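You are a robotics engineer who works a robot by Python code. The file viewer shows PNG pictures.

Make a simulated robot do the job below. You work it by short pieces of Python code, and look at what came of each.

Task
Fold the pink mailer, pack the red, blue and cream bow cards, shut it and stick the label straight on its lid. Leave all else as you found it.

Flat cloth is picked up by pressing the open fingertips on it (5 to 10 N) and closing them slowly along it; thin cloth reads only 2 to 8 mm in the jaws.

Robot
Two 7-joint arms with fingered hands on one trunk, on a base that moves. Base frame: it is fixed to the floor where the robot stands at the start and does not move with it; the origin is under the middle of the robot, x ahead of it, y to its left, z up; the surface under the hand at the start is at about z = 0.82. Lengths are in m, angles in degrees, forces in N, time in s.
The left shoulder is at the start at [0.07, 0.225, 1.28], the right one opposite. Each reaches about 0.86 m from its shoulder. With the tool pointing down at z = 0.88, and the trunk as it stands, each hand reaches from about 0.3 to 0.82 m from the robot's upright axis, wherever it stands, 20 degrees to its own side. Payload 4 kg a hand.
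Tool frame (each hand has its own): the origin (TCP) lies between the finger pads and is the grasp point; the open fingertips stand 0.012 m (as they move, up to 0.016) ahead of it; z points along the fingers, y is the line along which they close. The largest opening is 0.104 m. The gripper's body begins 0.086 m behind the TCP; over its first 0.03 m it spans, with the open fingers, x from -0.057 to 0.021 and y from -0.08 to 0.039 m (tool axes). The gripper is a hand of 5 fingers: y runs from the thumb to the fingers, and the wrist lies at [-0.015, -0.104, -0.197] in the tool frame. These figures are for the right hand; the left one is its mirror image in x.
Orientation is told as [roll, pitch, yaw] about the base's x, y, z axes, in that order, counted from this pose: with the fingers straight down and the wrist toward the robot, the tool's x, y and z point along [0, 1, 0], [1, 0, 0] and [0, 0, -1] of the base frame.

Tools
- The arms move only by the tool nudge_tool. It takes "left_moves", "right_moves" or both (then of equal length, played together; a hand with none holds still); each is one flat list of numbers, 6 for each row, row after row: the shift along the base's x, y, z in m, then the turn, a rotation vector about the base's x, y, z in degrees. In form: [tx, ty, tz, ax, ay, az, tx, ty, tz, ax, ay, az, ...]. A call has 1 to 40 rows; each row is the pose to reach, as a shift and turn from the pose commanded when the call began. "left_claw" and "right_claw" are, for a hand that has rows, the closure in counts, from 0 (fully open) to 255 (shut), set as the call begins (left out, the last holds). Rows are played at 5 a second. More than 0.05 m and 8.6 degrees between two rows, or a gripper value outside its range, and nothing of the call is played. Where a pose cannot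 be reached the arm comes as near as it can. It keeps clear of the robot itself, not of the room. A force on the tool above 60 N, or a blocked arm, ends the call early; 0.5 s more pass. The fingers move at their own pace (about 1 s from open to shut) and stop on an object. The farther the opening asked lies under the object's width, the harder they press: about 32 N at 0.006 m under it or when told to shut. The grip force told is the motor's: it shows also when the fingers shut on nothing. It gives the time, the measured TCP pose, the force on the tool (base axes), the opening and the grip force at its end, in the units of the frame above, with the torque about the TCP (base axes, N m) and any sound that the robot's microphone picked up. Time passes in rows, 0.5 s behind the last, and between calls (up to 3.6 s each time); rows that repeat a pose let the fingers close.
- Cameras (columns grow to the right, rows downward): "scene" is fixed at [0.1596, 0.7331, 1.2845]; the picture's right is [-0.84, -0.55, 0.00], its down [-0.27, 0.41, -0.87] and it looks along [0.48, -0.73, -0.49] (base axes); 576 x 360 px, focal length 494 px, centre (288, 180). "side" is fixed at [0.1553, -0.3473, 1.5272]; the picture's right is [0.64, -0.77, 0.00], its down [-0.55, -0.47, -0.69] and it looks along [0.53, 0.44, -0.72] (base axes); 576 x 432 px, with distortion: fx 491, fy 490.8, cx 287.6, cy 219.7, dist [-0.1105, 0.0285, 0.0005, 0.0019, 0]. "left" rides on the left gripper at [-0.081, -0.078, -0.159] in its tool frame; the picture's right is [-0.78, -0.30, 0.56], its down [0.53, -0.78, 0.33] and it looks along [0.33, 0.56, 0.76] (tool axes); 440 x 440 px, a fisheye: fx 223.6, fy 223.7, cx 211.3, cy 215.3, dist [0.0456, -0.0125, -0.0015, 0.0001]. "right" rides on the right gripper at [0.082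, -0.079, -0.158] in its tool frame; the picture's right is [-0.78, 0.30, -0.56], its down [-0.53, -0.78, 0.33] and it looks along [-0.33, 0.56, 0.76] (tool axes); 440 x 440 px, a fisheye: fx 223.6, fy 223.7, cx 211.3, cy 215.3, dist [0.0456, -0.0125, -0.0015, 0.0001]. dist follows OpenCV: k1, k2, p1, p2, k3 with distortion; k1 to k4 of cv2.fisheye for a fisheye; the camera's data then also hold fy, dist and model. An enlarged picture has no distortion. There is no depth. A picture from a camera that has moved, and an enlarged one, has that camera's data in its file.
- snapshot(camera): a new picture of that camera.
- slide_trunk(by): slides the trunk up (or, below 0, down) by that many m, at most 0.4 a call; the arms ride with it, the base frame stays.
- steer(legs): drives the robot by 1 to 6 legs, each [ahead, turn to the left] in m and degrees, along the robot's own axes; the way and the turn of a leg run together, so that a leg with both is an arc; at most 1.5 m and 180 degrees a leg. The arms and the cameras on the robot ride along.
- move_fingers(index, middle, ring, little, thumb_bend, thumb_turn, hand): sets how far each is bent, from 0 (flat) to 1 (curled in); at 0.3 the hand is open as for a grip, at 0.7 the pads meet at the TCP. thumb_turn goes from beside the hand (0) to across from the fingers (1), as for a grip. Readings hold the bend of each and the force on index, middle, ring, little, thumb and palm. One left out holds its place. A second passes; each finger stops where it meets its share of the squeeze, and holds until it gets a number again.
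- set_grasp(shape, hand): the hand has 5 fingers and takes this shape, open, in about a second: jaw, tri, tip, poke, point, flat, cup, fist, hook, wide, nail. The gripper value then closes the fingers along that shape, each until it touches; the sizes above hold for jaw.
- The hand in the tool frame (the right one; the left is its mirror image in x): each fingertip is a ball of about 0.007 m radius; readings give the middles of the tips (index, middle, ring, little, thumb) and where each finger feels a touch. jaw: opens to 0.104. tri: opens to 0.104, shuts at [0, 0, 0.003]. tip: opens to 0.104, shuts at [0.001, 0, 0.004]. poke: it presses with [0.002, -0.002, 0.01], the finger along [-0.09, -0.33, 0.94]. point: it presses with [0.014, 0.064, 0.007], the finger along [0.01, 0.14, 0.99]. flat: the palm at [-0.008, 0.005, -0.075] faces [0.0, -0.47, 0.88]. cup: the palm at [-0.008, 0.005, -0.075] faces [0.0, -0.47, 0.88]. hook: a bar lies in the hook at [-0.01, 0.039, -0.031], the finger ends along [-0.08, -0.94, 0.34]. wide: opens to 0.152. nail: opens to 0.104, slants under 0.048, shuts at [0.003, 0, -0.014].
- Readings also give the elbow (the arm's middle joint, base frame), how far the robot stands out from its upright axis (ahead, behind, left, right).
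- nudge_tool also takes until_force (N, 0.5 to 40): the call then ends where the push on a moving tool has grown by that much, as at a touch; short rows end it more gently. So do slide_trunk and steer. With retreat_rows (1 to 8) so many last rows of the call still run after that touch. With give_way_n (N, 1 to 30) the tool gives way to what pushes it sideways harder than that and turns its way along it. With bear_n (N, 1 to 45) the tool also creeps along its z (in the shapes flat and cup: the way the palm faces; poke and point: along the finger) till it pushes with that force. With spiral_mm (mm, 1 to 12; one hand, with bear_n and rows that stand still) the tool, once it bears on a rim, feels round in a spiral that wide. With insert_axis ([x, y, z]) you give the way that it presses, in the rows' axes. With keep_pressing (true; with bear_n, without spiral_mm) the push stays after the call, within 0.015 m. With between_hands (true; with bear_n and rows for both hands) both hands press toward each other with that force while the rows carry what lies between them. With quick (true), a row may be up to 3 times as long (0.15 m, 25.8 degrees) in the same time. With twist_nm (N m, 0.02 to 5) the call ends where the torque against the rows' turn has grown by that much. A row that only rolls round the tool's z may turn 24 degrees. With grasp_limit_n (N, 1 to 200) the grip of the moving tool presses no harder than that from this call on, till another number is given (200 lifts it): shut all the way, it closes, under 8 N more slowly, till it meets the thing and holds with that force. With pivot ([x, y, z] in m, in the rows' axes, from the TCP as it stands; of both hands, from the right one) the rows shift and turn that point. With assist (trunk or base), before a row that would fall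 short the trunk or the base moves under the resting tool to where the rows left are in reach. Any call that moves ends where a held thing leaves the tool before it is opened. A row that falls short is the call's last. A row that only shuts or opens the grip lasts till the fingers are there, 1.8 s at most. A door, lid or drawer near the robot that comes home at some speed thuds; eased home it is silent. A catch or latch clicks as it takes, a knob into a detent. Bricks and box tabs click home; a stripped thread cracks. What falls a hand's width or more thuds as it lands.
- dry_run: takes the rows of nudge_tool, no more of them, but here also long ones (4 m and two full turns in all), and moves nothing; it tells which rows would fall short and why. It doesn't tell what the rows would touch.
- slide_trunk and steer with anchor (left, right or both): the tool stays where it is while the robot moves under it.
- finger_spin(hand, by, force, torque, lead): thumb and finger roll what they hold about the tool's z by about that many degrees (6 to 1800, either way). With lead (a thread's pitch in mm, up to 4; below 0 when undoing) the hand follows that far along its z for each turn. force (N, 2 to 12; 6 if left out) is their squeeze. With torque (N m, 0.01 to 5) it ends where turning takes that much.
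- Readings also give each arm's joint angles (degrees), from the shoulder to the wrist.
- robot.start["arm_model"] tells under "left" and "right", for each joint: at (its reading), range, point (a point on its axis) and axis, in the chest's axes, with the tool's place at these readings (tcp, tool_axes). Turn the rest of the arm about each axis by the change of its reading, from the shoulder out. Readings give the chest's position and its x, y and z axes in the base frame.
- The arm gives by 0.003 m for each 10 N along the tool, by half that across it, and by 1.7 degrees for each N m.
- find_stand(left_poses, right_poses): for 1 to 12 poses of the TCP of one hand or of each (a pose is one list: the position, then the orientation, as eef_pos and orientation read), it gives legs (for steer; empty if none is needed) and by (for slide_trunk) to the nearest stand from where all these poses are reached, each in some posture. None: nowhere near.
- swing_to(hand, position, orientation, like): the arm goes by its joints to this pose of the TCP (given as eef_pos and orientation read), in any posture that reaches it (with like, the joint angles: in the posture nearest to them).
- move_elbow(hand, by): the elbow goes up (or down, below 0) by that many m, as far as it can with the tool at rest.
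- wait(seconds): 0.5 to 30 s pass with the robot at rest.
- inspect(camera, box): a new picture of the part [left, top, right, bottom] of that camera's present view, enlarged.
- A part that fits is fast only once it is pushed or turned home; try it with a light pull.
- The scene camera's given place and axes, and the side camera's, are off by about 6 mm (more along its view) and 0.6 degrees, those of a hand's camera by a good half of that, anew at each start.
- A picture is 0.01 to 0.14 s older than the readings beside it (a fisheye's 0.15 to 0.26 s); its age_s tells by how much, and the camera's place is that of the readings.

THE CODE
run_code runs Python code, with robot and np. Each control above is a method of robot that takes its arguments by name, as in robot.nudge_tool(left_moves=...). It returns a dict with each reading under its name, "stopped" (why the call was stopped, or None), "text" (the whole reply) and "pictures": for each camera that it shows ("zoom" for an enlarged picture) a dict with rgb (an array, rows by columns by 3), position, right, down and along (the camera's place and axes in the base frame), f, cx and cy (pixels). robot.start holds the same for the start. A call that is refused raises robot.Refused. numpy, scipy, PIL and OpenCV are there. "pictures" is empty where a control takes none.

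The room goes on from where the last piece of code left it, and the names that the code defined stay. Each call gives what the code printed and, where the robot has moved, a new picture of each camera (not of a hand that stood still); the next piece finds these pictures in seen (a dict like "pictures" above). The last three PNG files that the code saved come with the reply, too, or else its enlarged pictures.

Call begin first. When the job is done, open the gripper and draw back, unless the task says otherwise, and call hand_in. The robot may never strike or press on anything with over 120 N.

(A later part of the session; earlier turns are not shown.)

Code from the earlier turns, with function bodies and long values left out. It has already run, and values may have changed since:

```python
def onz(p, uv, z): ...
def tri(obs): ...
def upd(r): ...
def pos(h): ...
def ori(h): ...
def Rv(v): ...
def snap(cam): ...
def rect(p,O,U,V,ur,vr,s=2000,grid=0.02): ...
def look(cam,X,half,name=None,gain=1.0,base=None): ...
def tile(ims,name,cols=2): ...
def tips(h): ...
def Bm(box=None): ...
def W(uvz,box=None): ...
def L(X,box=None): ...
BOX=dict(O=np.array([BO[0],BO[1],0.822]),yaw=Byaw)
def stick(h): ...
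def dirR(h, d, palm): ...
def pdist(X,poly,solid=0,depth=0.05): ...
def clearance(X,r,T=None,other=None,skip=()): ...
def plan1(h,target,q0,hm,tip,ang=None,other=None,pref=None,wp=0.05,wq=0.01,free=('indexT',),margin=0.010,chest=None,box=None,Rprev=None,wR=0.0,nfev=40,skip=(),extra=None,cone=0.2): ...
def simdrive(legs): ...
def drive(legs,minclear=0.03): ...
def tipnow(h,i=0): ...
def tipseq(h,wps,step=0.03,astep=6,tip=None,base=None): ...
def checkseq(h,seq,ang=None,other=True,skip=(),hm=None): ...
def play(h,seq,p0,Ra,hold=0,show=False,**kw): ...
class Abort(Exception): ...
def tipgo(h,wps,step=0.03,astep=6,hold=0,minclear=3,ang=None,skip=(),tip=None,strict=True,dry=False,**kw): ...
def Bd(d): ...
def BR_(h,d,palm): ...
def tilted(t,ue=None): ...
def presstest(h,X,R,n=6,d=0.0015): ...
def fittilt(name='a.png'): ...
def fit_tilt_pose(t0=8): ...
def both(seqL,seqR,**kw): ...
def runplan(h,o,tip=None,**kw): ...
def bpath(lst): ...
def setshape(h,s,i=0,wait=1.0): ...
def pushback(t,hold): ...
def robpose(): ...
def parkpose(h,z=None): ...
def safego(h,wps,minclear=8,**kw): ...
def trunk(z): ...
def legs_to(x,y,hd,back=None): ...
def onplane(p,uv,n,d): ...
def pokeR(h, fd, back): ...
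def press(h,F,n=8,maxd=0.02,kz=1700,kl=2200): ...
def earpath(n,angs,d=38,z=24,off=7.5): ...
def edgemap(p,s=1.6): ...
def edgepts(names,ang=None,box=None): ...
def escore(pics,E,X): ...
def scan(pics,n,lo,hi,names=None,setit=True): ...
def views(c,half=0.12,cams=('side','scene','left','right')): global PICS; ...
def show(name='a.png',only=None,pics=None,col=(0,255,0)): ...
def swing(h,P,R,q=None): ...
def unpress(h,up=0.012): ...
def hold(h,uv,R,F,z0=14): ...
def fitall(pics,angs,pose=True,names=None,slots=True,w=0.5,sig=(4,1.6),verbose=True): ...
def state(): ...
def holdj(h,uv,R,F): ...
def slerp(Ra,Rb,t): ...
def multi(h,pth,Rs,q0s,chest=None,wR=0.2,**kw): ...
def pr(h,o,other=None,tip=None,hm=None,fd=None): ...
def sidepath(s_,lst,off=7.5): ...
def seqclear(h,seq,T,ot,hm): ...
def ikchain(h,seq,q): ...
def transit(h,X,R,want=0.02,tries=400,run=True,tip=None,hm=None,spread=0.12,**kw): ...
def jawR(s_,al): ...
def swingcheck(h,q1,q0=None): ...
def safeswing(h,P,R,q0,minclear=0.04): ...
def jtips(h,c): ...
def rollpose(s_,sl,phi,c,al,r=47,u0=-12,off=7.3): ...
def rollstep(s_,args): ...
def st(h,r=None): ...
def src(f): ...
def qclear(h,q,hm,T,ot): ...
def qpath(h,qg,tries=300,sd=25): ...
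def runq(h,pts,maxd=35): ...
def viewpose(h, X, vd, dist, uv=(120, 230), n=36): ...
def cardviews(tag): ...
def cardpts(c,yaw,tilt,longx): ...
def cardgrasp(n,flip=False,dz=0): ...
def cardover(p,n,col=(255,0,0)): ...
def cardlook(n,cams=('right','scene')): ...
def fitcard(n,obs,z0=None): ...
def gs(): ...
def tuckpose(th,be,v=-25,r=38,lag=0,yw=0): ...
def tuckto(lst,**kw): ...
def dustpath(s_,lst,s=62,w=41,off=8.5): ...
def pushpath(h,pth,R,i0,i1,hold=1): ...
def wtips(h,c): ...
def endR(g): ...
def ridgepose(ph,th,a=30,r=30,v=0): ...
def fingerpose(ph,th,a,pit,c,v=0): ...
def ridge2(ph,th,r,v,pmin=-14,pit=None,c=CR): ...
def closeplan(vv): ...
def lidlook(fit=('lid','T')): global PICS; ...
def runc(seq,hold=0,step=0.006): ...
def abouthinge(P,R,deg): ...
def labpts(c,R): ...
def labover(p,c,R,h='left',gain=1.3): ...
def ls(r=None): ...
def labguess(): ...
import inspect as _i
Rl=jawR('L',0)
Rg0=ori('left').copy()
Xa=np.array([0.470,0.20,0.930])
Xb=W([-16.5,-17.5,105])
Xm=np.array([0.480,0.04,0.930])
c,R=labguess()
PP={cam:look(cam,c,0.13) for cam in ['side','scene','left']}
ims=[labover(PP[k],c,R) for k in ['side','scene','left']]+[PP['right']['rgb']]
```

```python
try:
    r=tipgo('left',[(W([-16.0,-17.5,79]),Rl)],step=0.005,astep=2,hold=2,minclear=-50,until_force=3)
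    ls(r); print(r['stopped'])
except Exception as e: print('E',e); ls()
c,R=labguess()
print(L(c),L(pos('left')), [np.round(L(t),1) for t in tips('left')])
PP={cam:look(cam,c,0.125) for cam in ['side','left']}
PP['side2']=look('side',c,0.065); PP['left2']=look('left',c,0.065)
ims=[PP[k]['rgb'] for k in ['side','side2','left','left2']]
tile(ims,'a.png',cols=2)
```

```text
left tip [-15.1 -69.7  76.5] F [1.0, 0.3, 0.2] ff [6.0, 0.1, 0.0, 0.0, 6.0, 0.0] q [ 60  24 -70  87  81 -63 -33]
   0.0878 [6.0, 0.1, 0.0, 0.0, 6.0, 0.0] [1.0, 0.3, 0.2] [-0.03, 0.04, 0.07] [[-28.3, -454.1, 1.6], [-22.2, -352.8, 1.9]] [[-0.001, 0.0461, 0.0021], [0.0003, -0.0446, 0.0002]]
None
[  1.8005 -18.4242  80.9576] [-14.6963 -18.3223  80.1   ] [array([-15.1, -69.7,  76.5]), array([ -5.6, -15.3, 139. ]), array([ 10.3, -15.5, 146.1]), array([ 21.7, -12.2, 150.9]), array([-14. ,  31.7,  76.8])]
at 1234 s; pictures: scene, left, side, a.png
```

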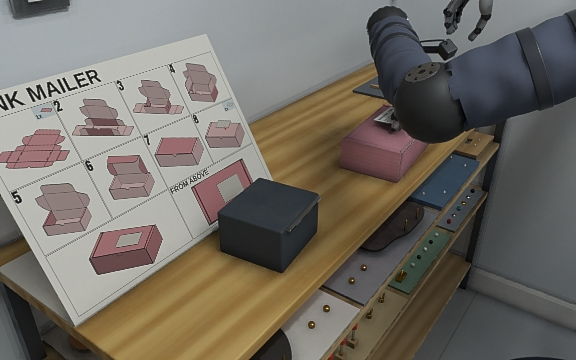

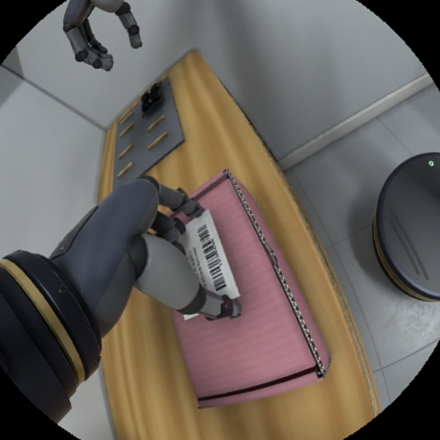

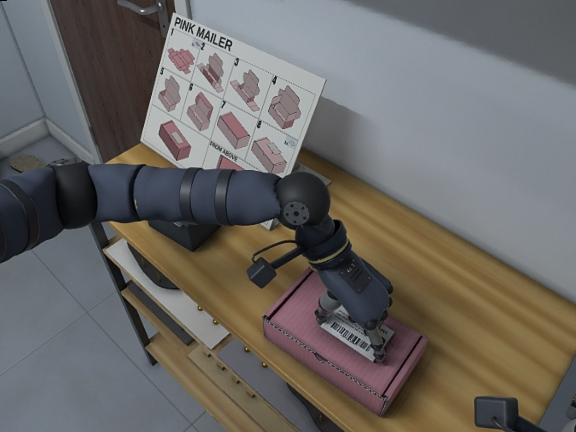

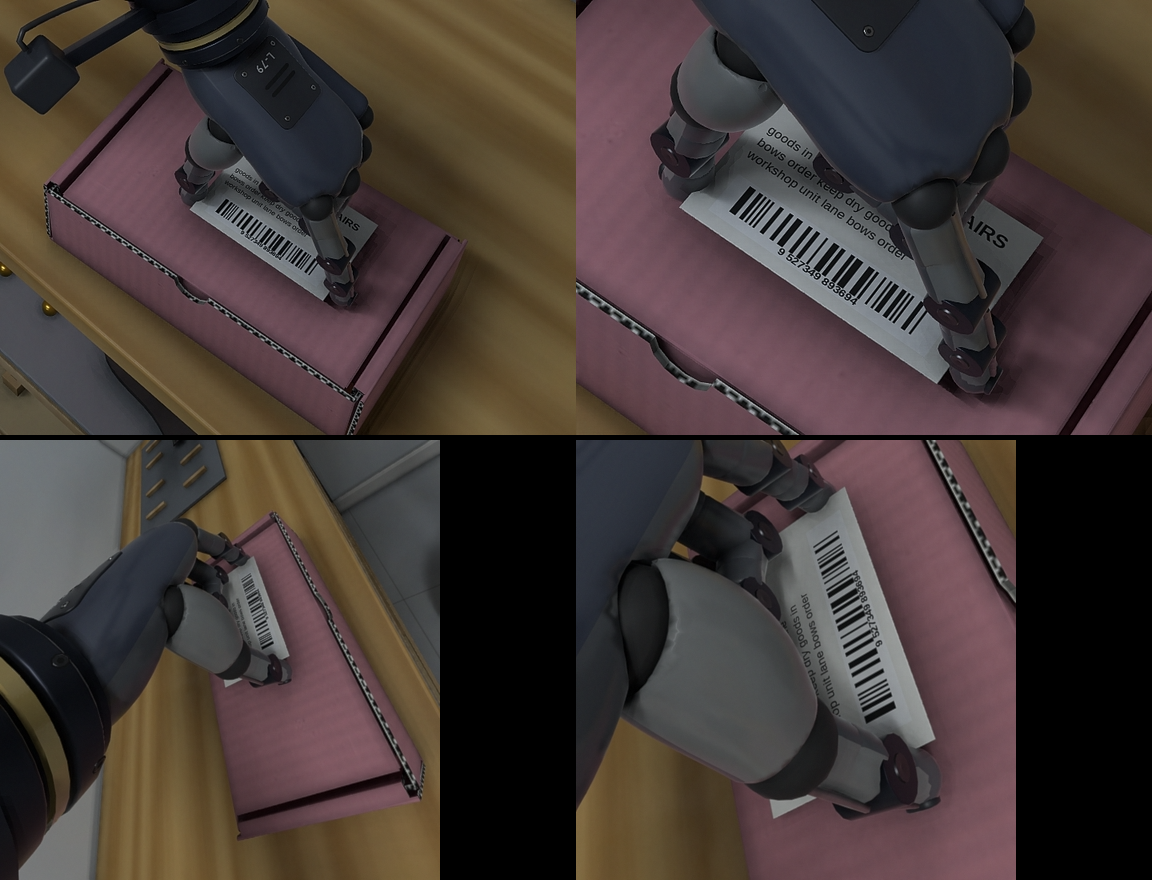

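```python
def Z(z): return BOX['O'][2]+z/1000
nl=tri([(PP['side2'],(104,208)),(PP['left2'],(359,301))]); nr=tri([(PP['side2'],(363,385)),(PP['left2'],(270,47))])
print(nl,nr)
for nm,p,uv in [('nl',PP['side2'],(104,208)),('nr',PP['side2'],(363,385)),('fr',PP['side2'],(467,239)),('nl',PP['left2'],(359,301)),('nr',PP['left2'],(270,47)),('fl',PP['left2'],(197,377))]:
    print(nm,[np.round(L(onz(p,uv,Z(z))),1) for z in (78,81)])
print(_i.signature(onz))
U=Bm@np.array([1,0,0]) if not callable(Bm) else Bm()@np.array([1,0,0])
Rb=Bm if not callable(Bm) else Bm()
ims=[]
for k in ['side','left']:
  for z in (63,80):
    ims.append(rect(PP[k],W([0,0,z]),-Rb[:,1],Rb[:,0],(-0.12,0.12),(-0.08,0.08),s=2400,grid=0.02))
tile(ims,'a.png',cols=2)
```

```text
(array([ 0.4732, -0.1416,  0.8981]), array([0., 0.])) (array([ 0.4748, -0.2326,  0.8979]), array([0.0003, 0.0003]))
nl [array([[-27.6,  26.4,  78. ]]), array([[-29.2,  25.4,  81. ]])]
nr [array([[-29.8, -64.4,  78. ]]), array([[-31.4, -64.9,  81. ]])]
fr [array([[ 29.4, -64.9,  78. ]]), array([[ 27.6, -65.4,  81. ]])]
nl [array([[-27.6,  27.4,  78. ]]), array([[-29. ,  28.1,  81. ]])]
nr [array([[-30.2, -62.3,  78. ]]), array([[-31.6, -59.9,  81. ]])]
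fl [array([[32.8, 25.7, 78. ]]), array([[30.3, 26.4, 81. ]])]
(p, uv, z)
at 1234 s; pictures: a.png
```

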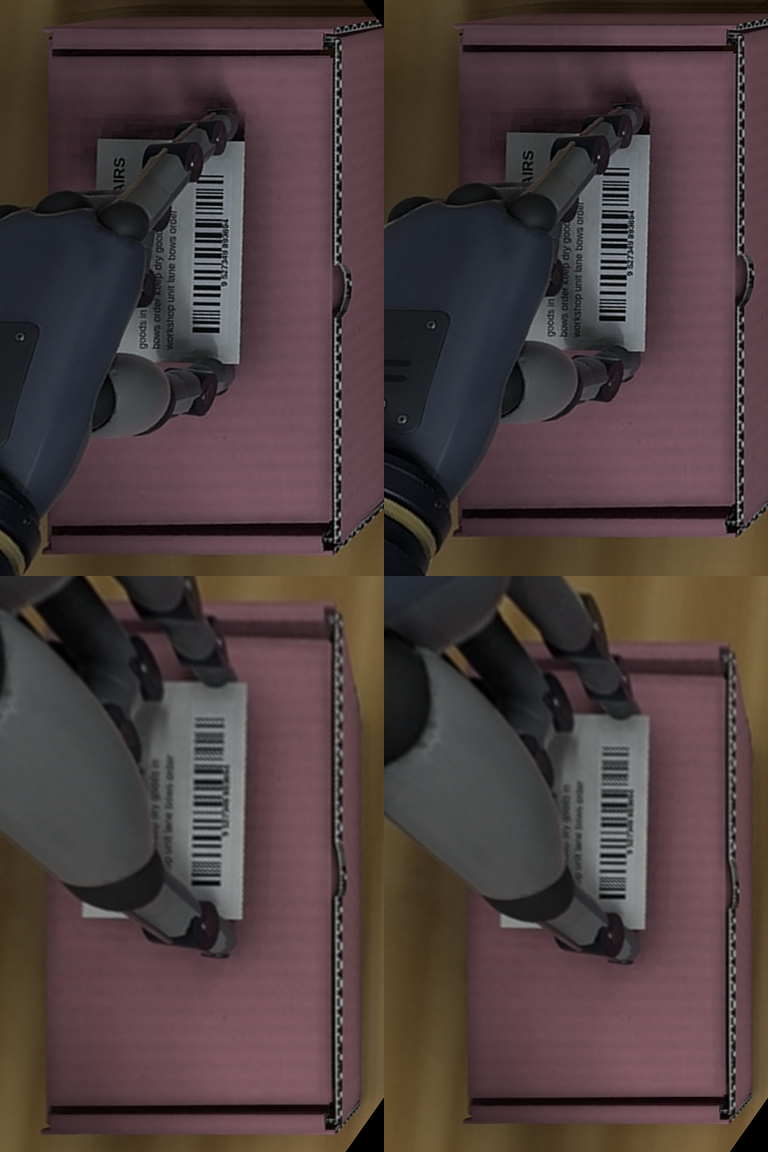

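```python
Rl2=Rv(Rb[:,1]*4.0)@Rv(np.array([0,0,1.25]))@Rl
print(np.round(Rl2,3), np.round(Rv(np.array([0,0,90.])),2))
```

```text
[[ 0.995  0.065 -0.07 ]
 [ 0.065 -0.998 -0.003]
 [-0.07  -0.002 -0.998]] [[ 0. -1.  0.]
 [ 1.  0.  0.]
 [ 0.  0.  1.]]
at 1234 s; pictures: none, as the robot has not moved
```

```python
try:
    r=tipgo('left',[(W([-15.8,-18.3,78]),Rl2)],step=0.003,astep=1,hold=3,minclear=-50,until_force=3)
    ls(r); print(r['stopped'])
except Exception as e: print('E',e); ls()
c,R=labguess()
print(L(c),L(pos('left')), [np.round(L(t),1) for t in tips('left')])
PP={cam:look(cam,c,0.125) for cam in ['side','left']}
PP['side2']=look('side',c,0.065); PP['left2']=look('left',c,0.065)
ims=[PP[k]['rgb'] for k in ['side2','left2']]
for k in ['side','left']:
    ims.append(rect(PP[k],W([0,0,70]),Rb[:,0],Rb[:,1],(-0.08,0.08),(-0.12,0.12),s=2400,grid=0.02))
tile(ims,'a.png',cols=2)
```

```text
left tip [-15.8 -69.2  72.1] F [-0.8, 0.0, -0.9] ff [5.9, 0.1, 0.0, 0.1, 6.0, 0.1] q [ 60  23 -69  84  84 -64 -32]
   0.0878 [5.9, 0.1, 0.0, 0.1, 6.0, 0.1] [-0.8, 0.0, -0.9] [-0.28, -0.54, -0.25] [[-28.9, -453.5, -2.8], [-26.0, -352.2, -2.3]] [[-0.0009, 0.0459, 0.0016], [0.0007, -0.0442, 0.0003]]
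None
[ -0.1682 -17.4216  75.3894] [-16.6773 -17.8368  75.8   ] [array([-15.8, -69.2,  72.1]), array([ -3.2, -14.5, 133.9]), array([ 13.2, -14.2, 139.7]), array([ 24.8, -10.6, 143.6]), array([-17.8,  32.2,  72.6])]
at 1236 s; pictures: scene, left, side, a.png
```

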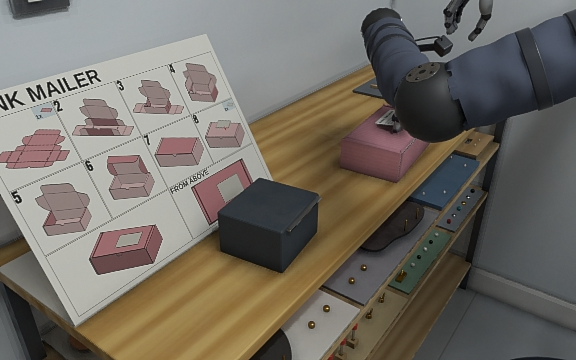

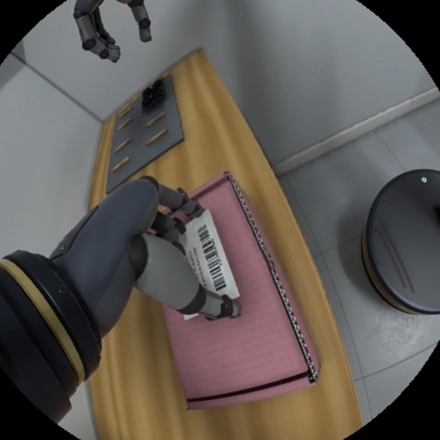

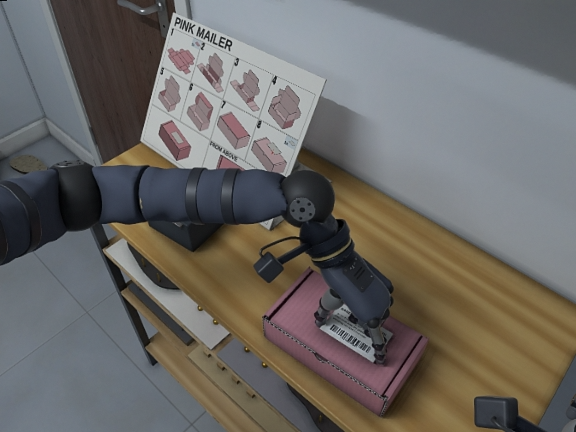

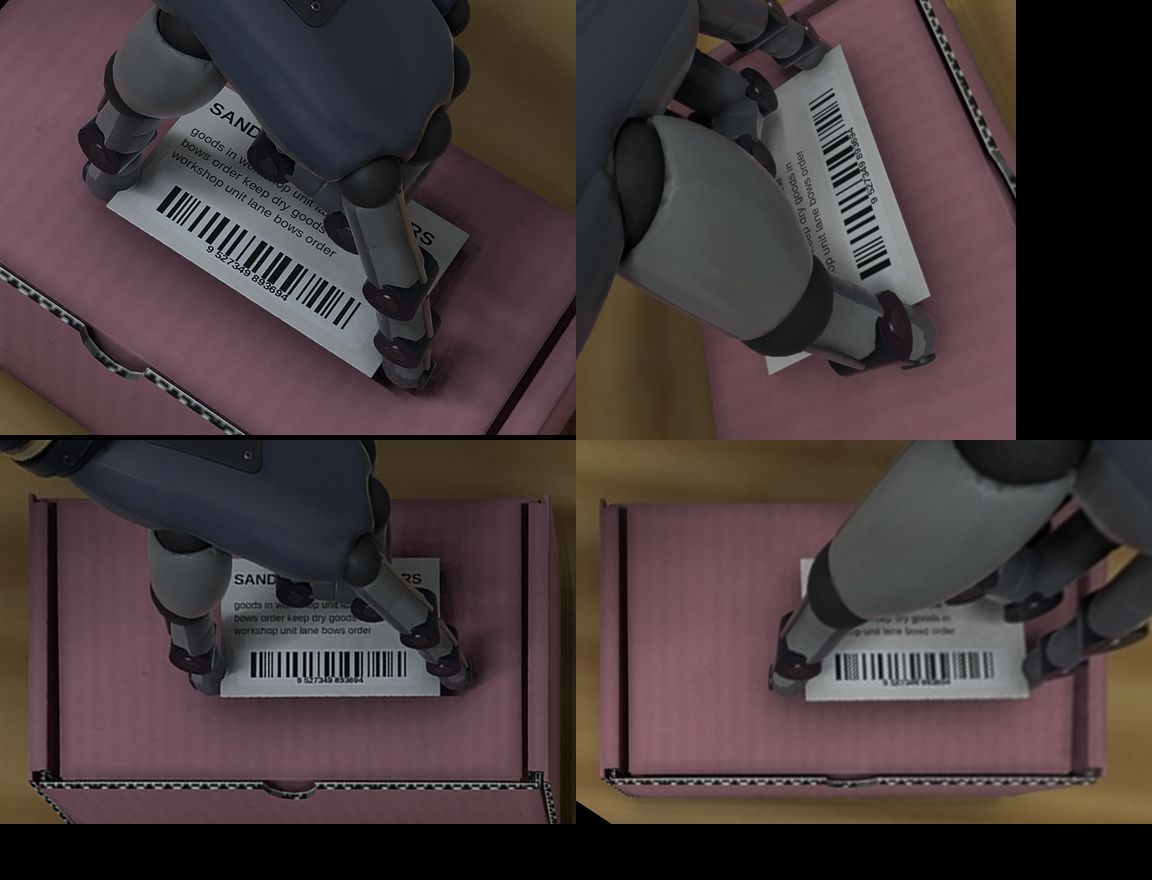

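```python
rows=[]
for i in range(1,9): rows+= [0,0,-0.0007*i,0,0,0]
r=robot.nudge_tool(left_moves=rows,until_force=1.8); upd(r)
print(r['stopped']); ls(r)
print(L(pos('left')), [np.round(L(t),1) for t in tips('left')])
c,R=labguess()
PP['side2']=look('side',c,0.075); PP['left2']=look('left',c,0.075); PP['scene2']=look('scene',c,0.075)
tile([PP[k]['rgb'] for k in ['side2','left2','scene2']],'a.png',cols=2)
```

```text
None
   0.0866 [6.0, 0.0, 0.0, 0.1, 6.8, 0.0] [0.1, -0.5, 1.8] [-0.28, -0.54, -0.25] [[-30.5, -453.5, -7.8], [-27.6, -353.3, -7.1]] [[-0.0001, 0.0461, -0.0002], [0.0, -0.0452, 0.0008]]
[-18.2317 -19.0713  70.9   ] [array([-17.3, -69.3,  67. ]), array([ -4.7, -15.8, 129. ]), array([ 11.6, -15.5, 134.8]), array([ 23.3, -11.9, 138.7]), array([-19.3,  30.9,  67.8])]
at 1238 s; pictures: scene, left, side, a.png
```

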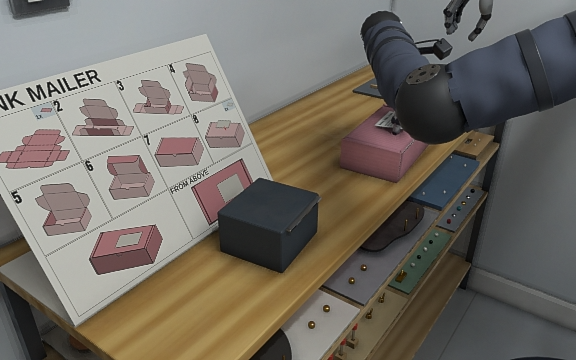

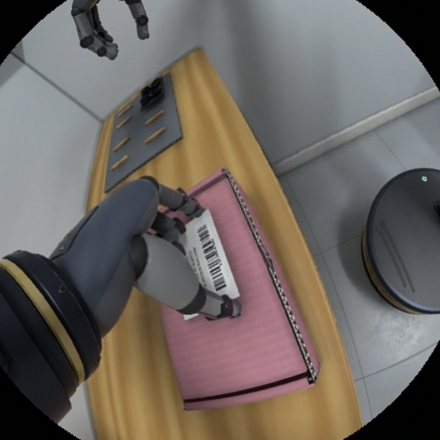

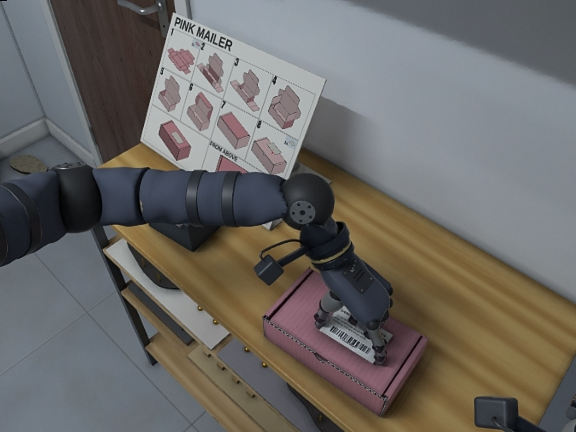

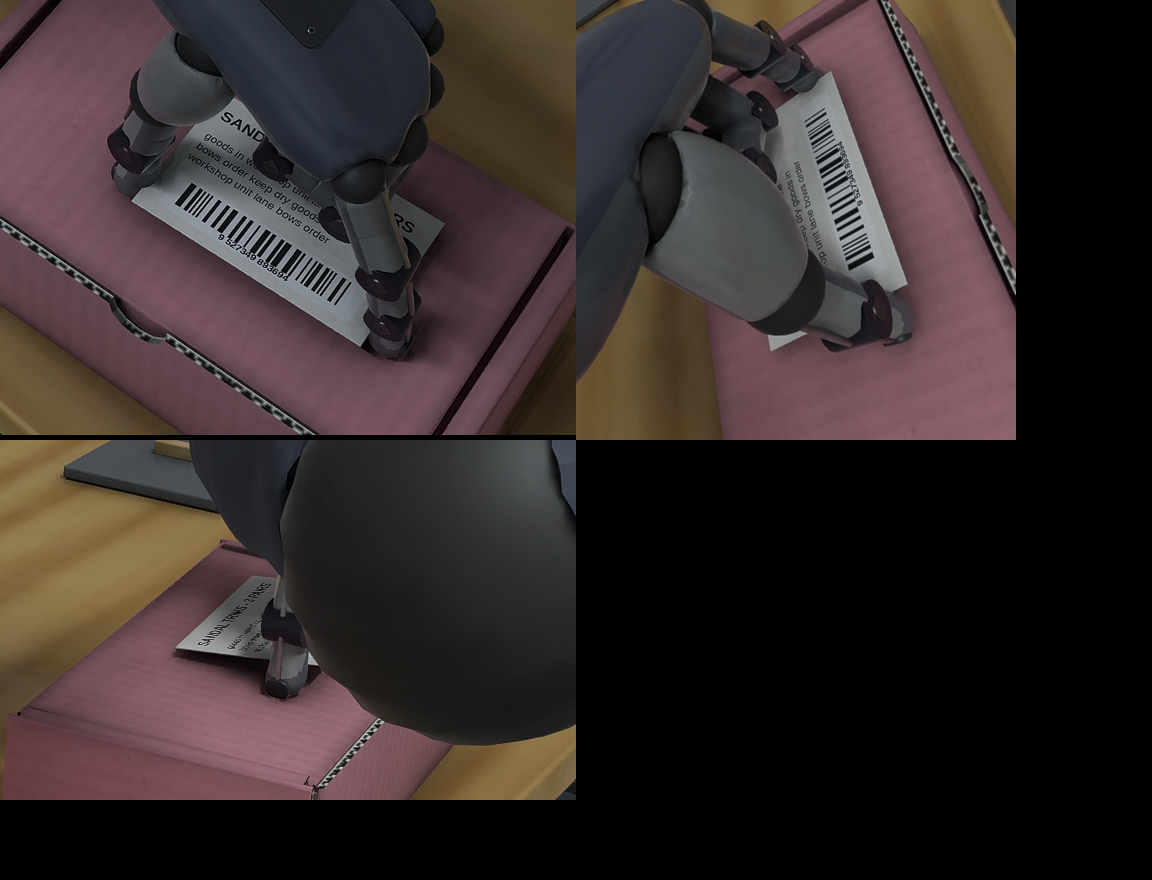

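```python
d=Rb[:,0]*0.0022
rows=[0,0,0.0008,0,0,0]+[d[0]/2,d[1]/2,0.0008,0,0,0]+[d[0],d[1],0.0008,0,0,0]*3
r=robot.nudge_tool(left_moves=rows); upd(r)
ls(r); print(L(pos('left')), [np.round(L(t),1) for t in tips('left')])
r=robot.nudge_tool(left_moves=[0,0,0,0,0,0]*5,left_claw=15); upd(r)
print(r['stopped']); print(r['text'][-400:])
print(L(pos('left')), [np.round(L(t),1) for t in tips('left')])
c=W([0,-19,63])
PP['side2']=look('side',c,0.075); PP['left2']=look('left',c,0.075); PP['scene2']=look('scene',c,0.075)
tile([PP[k]['rgb'] for k in ['side2','left2','scene2']],'a.png',cols=2)
```

```text
0.0862 [5.9, 0.0, 0.0, 0.1, 6.1, 0.1] [-0.3, 0.3, 0.4] [0.53, -0.13, -0.14] [[-25.5, -452.4, -5.8], [-22.6, -352.3, -5.1]] [[-0.0001, 0.0457, 0.0007], [0.0006, -0.0433, 0.0004]]
[-13.2718 -17.7829  72.9   ] [array([-12.4, -68. ,  69. ]), array([  0.2, -14.5, 131. ]), array([ 16.6, -14.2, 136.8]), array([ 28.2, -10.7, 140.7]), array([-14.4,  32.2,  69.8])]
None
8, -78.0, 126.9, 44.7, -60.9, 60.3]
right_elbow: [0.1163, -0.699, 1.2081]
left joints allow a turn about the tool's z of: [100.0, -200.0]
trunk travel left (down, up): [-0.723, 0.217]
robot x, y, heading: [-0.0328, -0.1542, -2.6]
stands out: [0.591, 0.27, 0.414, 0.608]
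chest position: [-0.032, -0.1527, 1.2291]
chest axes: [[0.999, -0.0437, -0.0002], [0.0437, 0.999, 0.0001], [0.0002, -0.0001, 1.0]]
[-13.4674 -17.6744  72.8   ] [array([-13. , -72.3,  68.6]), array([ -1.1, -14.2, 119.2]), array([ 16.2,  -9.7, 126.7]), array([ 27.2,  -9.3, 131.9]), array([-15.3,  38.2,  70.9])]
at 1241 s; pictures: scene, left, side, a.png
```

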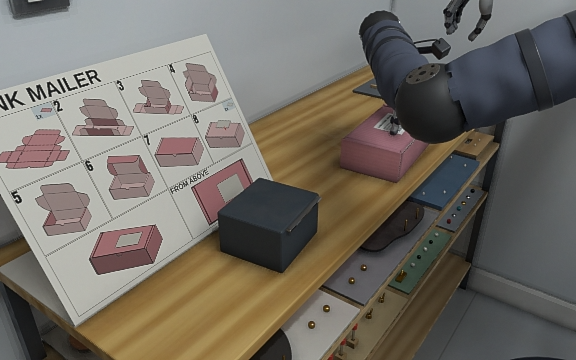

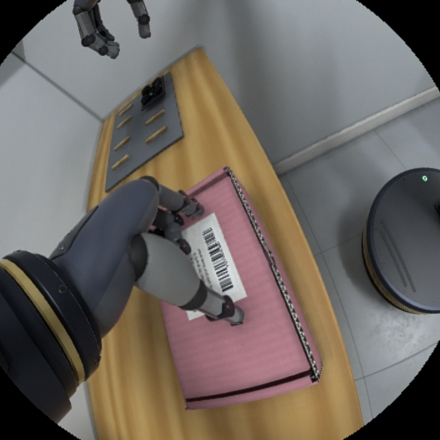

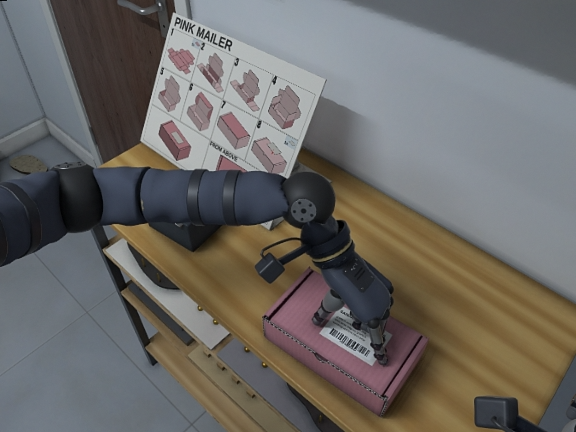

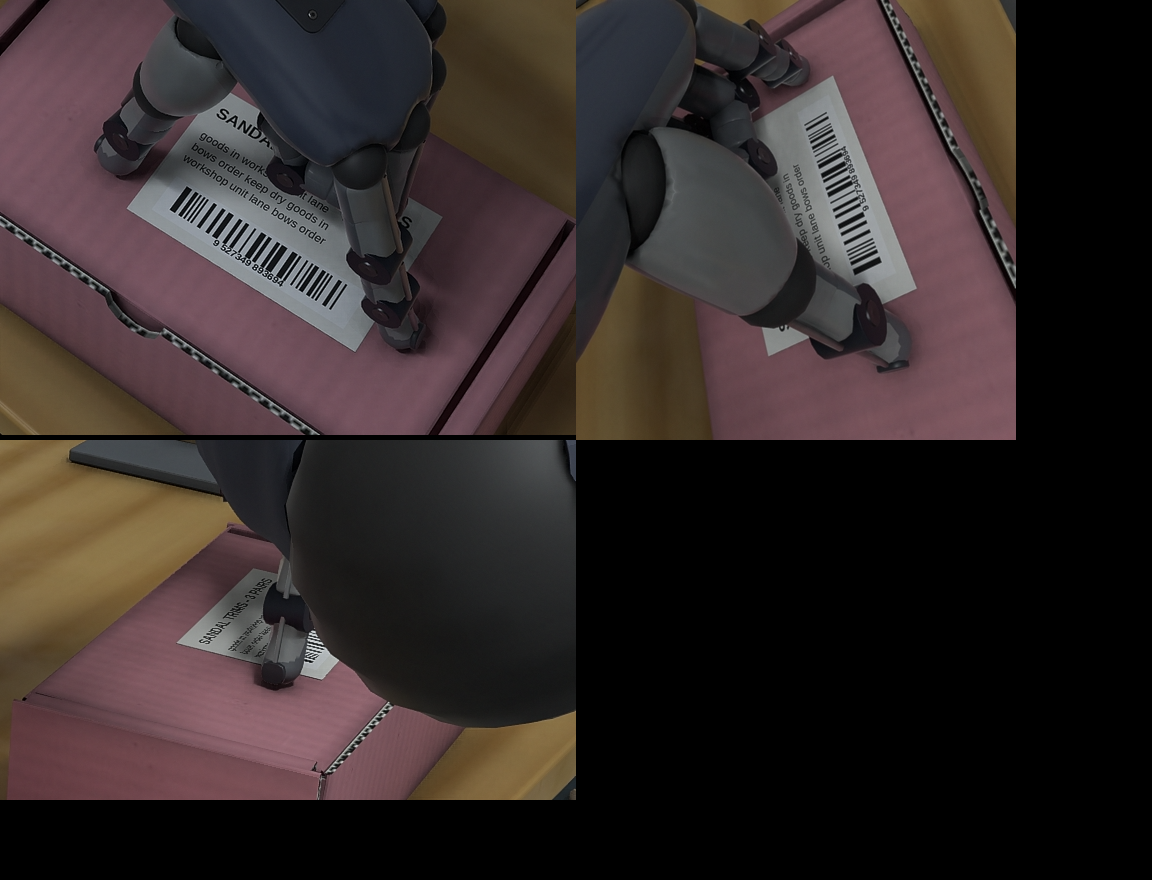

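```python
rows=[]
for z in (0.004,0.01,0.02,0.035,0.05,0.05): rows+=[0,0,z,0,0,0]
r=robot.nudge_tool(left_moves=rows); upd(r)
r=tipgo('left',[(W([0,45,125]),Rl)],step=0.02,astep=3,hold=1)
c=W([0,0,63])
PP={cam:look(cam,c,0.125) for cam in ['side','left']}
ims=[]
for k in ['side','left']:
    ims.append(rect(PP[k],W([0,0,62.5]),Rb[:,0],Rb[:,1],(-0.08,0.08),(-0.12,0.12),s=4000,grid=0.02))
tile(ims,'a.png',cols=1)
```

```text
Traceback (most recent call last):
  File "code210", line 4, in <module>
    r=tipgo('left',[(W([0,45,125]),Rl)],step=0.02,astep=3,hold=1)
  File "code33", line 36, in tipgo
    r=play(h,seq,p0,Ra,hold,**kw)
  File "code33", line 22, in play
    r=upd(robot.nudge_tool(**{h+'_moves':rows(ch,p0,Ra)},**kw))
                                         ~~~~^^^^^^^^^^
TypeError: 'list' object is not callable
at 1242 s; pictures: scene, left, side
```

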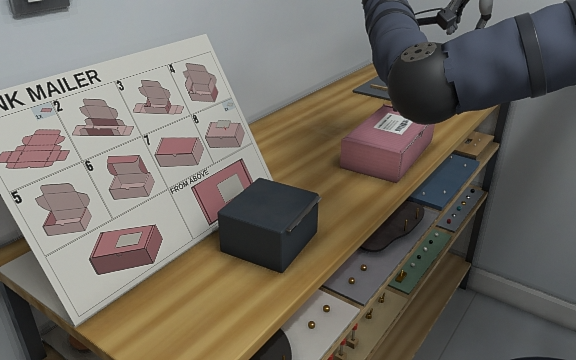

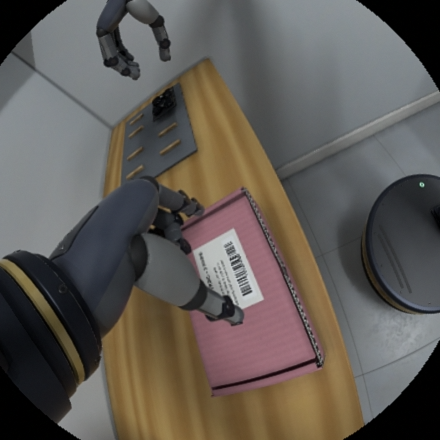

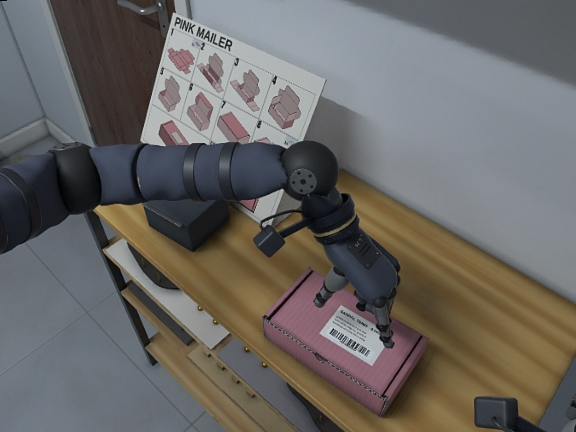

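```python
import dis
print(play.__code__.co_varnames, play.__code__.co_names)
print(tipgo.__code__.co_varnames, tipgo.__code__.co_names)
for ins in dis.get_instructions(play):
    pass
dis.dis(play)
```

```text
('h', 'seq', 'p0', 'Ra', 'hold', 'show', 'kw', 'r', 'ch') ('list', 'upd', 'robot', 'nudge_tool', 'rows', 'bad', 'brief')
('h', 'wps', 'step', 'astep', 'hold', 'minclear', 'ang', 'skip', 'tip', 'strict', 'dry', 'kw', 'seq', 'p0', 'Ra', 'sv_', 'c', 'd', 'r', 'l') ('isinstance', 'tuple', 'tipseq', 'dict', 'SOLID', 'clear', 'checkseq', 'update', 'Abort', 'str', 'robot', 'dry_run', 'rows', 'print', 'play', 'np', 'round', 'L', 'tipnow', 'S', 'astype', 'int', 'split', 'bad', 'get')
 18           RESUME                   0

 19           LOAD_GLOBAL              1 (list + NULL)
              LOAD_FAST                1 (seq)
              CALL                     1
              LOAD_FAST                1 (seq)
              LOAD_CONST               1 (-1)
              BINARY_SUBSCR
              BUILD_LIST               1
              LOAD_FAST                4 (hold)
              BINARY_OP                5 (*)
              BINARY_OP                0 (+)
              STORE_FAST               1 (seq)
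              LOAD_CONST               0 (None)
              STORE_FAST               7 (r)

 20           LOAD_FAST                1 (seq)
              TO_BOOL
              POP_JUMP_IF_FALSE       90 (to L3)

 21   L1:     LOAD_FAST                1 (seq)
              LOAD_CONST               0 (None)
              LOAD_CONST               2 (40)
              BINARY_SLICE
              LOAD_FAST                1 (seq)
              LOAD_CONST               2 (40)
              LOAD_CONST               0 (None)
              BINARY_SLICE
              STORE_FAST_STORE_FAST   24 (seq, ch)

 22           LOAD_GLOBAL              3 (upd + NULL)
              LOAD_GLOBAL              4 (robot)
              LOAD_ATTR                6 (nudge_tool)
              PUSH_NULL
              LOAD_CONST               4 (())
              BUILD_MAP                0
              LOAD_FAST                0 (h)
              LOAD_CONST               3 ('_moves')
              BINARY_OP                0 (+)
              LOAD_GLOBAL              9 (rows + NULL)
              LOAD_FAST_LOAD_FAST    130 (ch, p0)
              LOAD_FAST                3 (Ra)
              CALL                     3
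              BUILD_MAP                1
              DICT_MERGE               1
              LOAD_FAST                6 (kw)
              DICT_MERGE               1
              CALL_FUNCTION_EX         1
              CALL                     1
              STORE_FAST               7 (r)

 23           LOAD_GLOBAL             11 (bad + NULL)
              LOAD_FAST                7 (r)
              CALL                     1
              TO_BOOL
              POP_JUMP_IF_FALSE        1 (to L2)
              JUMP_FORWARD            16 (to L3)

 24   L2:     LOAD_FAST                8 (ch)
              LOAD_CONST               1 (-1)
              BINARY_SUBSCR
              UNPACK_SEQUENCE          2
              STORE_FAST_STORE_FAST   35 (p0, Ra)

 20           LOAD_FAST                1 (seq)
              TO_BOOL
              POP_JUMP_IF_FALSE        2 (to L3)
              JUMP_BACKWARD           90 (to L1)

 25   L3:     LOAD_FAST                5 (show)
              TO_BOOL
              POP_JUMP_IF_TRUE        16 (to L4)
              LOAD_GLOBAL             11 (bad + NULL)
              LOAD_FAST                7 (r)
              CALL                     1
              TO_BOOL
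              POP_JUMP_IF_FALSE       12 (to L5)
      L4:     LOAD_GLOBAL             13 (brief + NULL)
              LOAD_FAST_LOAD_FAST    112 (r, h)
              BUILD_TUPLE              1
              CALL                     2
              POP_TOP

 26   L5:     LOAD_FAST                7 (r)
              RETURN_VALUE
at 1242 s; pictures: none, as the robot has not moved
```

```python
from scipy.spatial.transform import Rotation as _Ro
def rows(seq,p0,Ra):
    out=[]
    for P_,R_ in seq:
        out+=[float(x) for x in (np.array(P_)-p0)]+[float(x) for x in np.degrees(_Ro.from_matrix(R_@Ra.T).as_rotvec())]
    return out
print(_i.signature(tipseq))
print(W([0,45,125]))
tipgo('left',[(W([0,45,125]),Rl)],step=0.02,astep=3,hold=1,dry=True)
# which helper globals are no longer callable?
import types
need=set()
for k,v in list(globals().items()):
    if isinstance(v,types.FunctionType):
        need|=set(v.__code__.co_names)
print([ (n,type(globals()[n]).__name__) for n in ['c','R','d','p','q','a','U','Z','nl','nr','Rb','Rl','X0','Xa','Xb','Xm','B0','ims','PP','f','z','k','i','nm','uv','r'] if n in need and n in globals()])
```

```text
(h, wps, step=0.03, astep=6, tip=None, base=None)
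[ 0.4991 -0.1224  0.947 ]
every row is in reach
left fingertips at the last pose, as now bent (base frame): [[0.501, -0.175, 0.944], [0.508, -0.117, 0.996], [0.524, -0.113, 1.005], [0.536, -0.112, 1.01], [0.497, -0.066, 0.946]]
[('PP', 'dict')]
at 1242 s; pictures: scene, side
```

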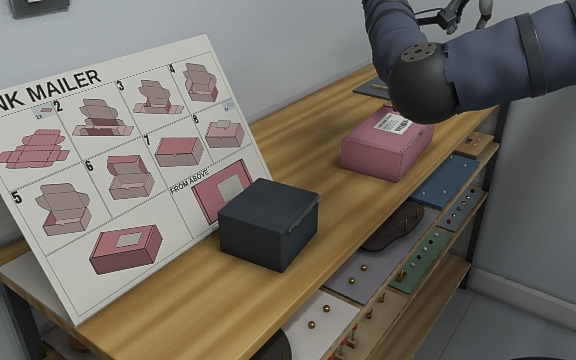

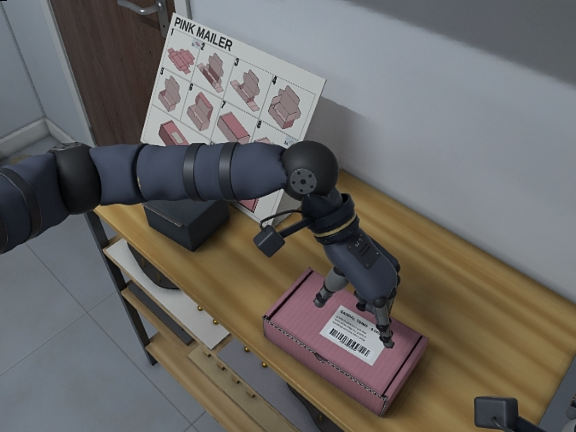

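```python
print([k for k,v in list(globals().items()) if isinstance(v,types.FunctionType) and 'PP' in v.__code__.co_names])
r=tipgo('left',[(W([0,45,125]),Rl)],step=0.02,astep=3,hold=1)
cc=W([0,0,63])
QQ={cam:look(cam,cc,0.125) for cam in ['side','left']}
ims=[]
for k in ['side','left']:
    ims.append(rect(QQ[k],W([0,0,62.5]),Rb[:,0],Rb[:,1],(-0.08,0.08),(-0.12,0.12),s=4000,grid=0.02))
tile(ims,'a.png',cols=1)
```

```text
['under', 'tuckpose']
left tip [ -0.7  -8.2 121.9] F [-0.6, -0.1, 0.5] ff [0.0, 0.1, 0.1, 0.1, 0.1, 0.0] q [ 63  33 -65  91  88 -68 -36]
at 1244 s; pictures: scene, left, side, a.png
```

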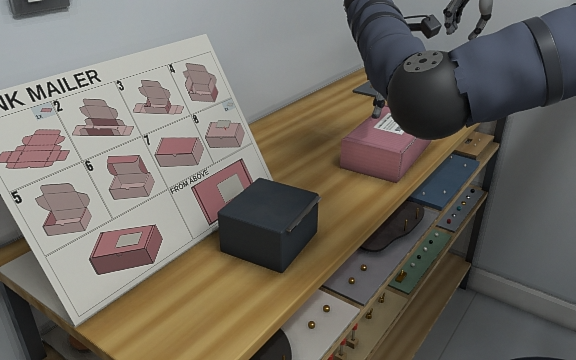

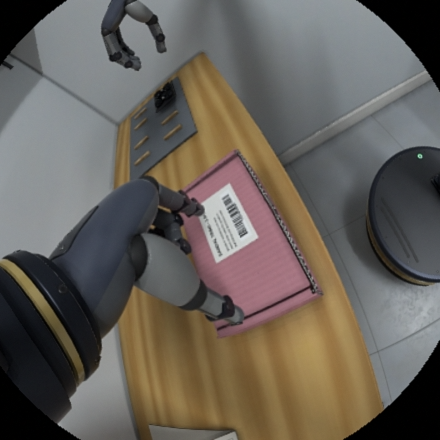

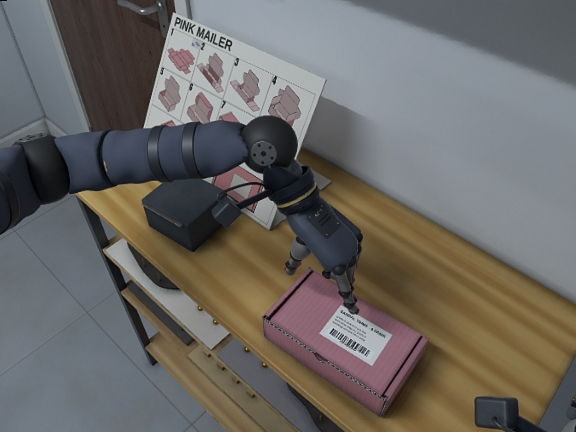

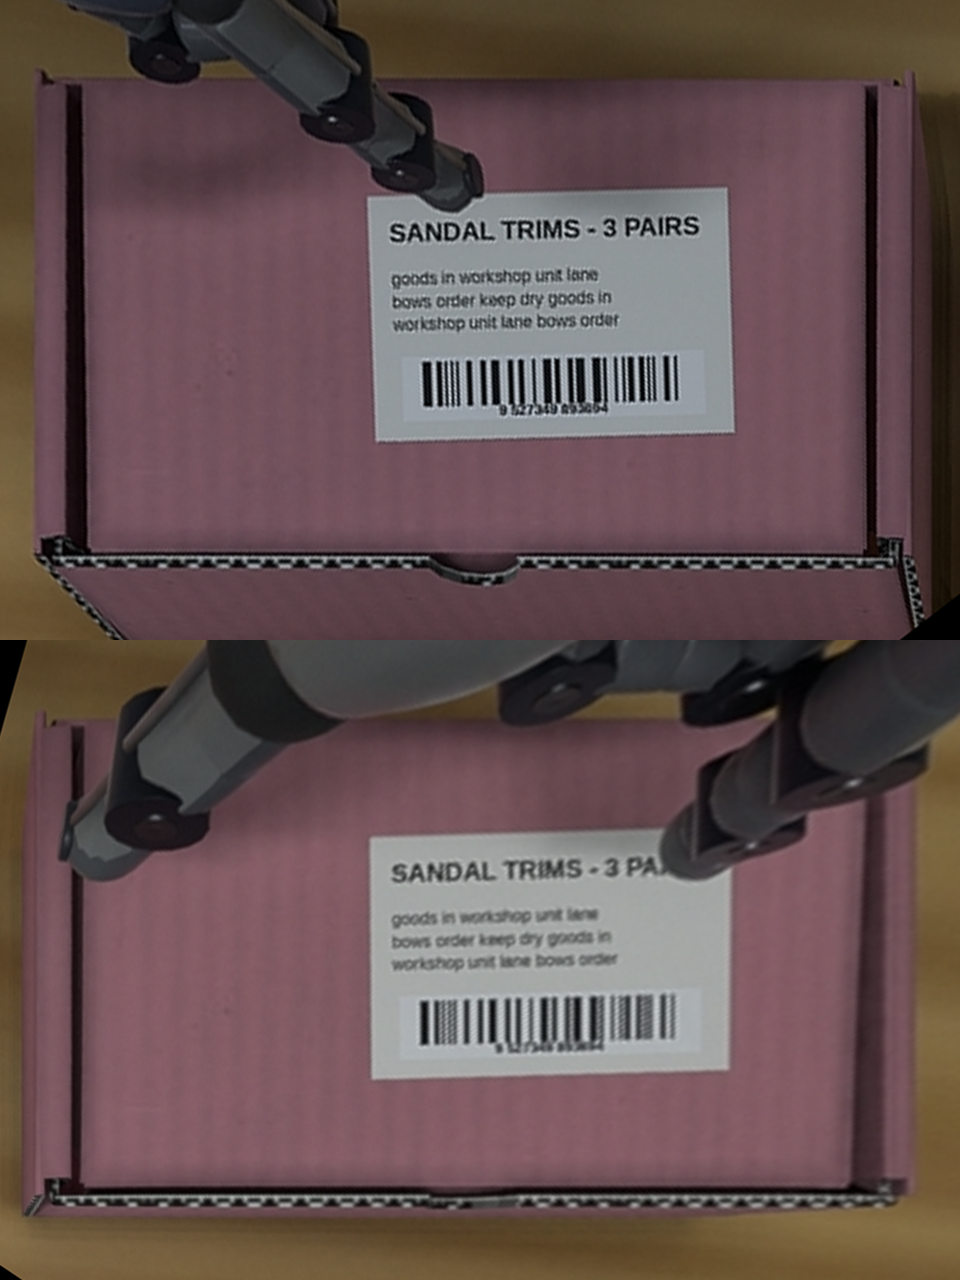

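```python
r=robot.nudge_tool(left_moves=[0,0,0,0,0,0]*6,left_claw=125,grasp_limit_n=20); upd(r)
t=[L(x) for x in tips('left')]; pc=L(pos('left'))
print(pc,[np.round(x-pc,1) for x in t])
```

```text
[ -0.1923  46.7153 126.3   ] [array([  0.3, -34.2,  -3.8]), array([ 8.9,  3.1, 47.2]), array([25.2,  6.8, 55.6]), array([36.5,  7.5, 62.9]), array([-0.6, 34.3, -2.4])]
at 1246 s; pictures: scene, left, side
```

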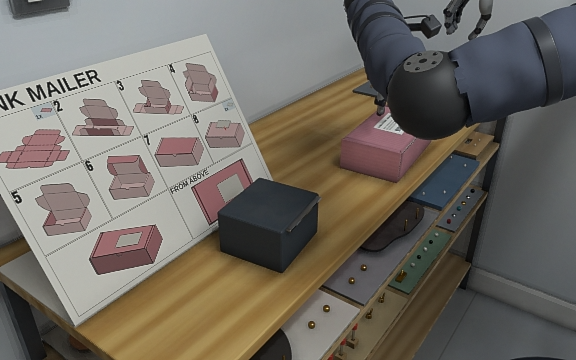

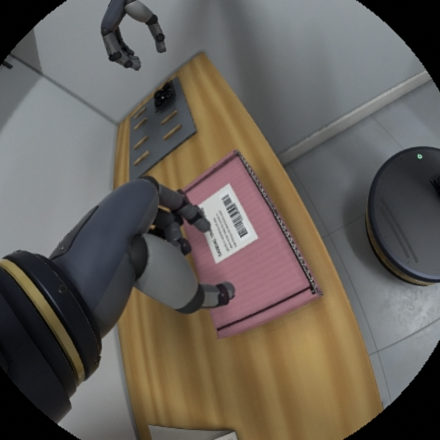

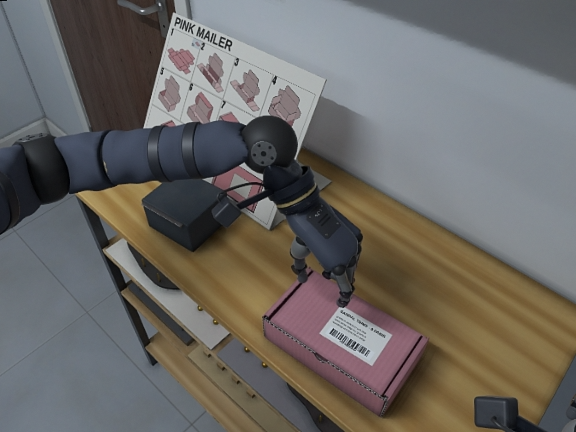

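```python
def ff(): 
    return None
def labshot(name='a.png',cams=('side','left')):
    cc=W([0,0,63]); ims=[]
    for k in cams:
        p_=look(k,cc,0.125)
        ims.append(rect(p_,W([0,0,62.5]),Rb[:,0],Rb[:,1],(-0.08,0.08),(-0.12,0.12),s=4000,grid=0.02))
    tile(ims,name,cols=1)
r=tipgo('left',[(W([1.5,-18.7,100]),Rl),(W([1.5,-18.7,77]),Rl)],step=0.012,astep=3,hold=2,minclear=-50)
rw=[]
for i in range(1,15): rw+= [0,0,-0.0006*i,0,0,0]
r=robot.nudge_tool(left_moves=rw,until_force=1.2); upd(r)
print(r['stopped']); ls(r)
print(L(pos('left')), [np.round(L(t),1) for t in tips('left')])
labshot()
```

```text
left tip [  1.4 -53.1  73. ] F [0.2, 0.7, -0.5] ff [0.0, 0.0, 0.1, 0.0, 0.1, 0.0] q [ 60  22 -69  83  82 -64 -35]
stopped in row 8 (left hand): the force on the tool changed by as much as was asked; the commanded pose now lies on the row's line, as far along as the tool got
   0.0524 [0.7, 0.0, 0.0, 0.0, 0.0, 0.1] [-0.3, 0.6, 1.1] [-0.1, -0.07, 0.22] [[-10.5, -440.3, -4.0], [-8.0, -371.9, -2.7]] [[-0.0032, 0.037, 0.0122]]
    > stopped in row 8 (left hand): the force on the tool changed by as much as was asked; the commanded pose now lies on the row's line, as far along as the tool got
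[  1.707  -20.9285  74.6   ] [array([  2. , -55.1,  70.8]), array([ 10.6, -17.8, 121.8]), array([ 26.9, -14.2, 130.2]), array([ 38.2, -13.5, 137.5]), array([ 1.1, 13.4, 72.2])]
at 1250 s; pictures: scene, left, side, a.png
```

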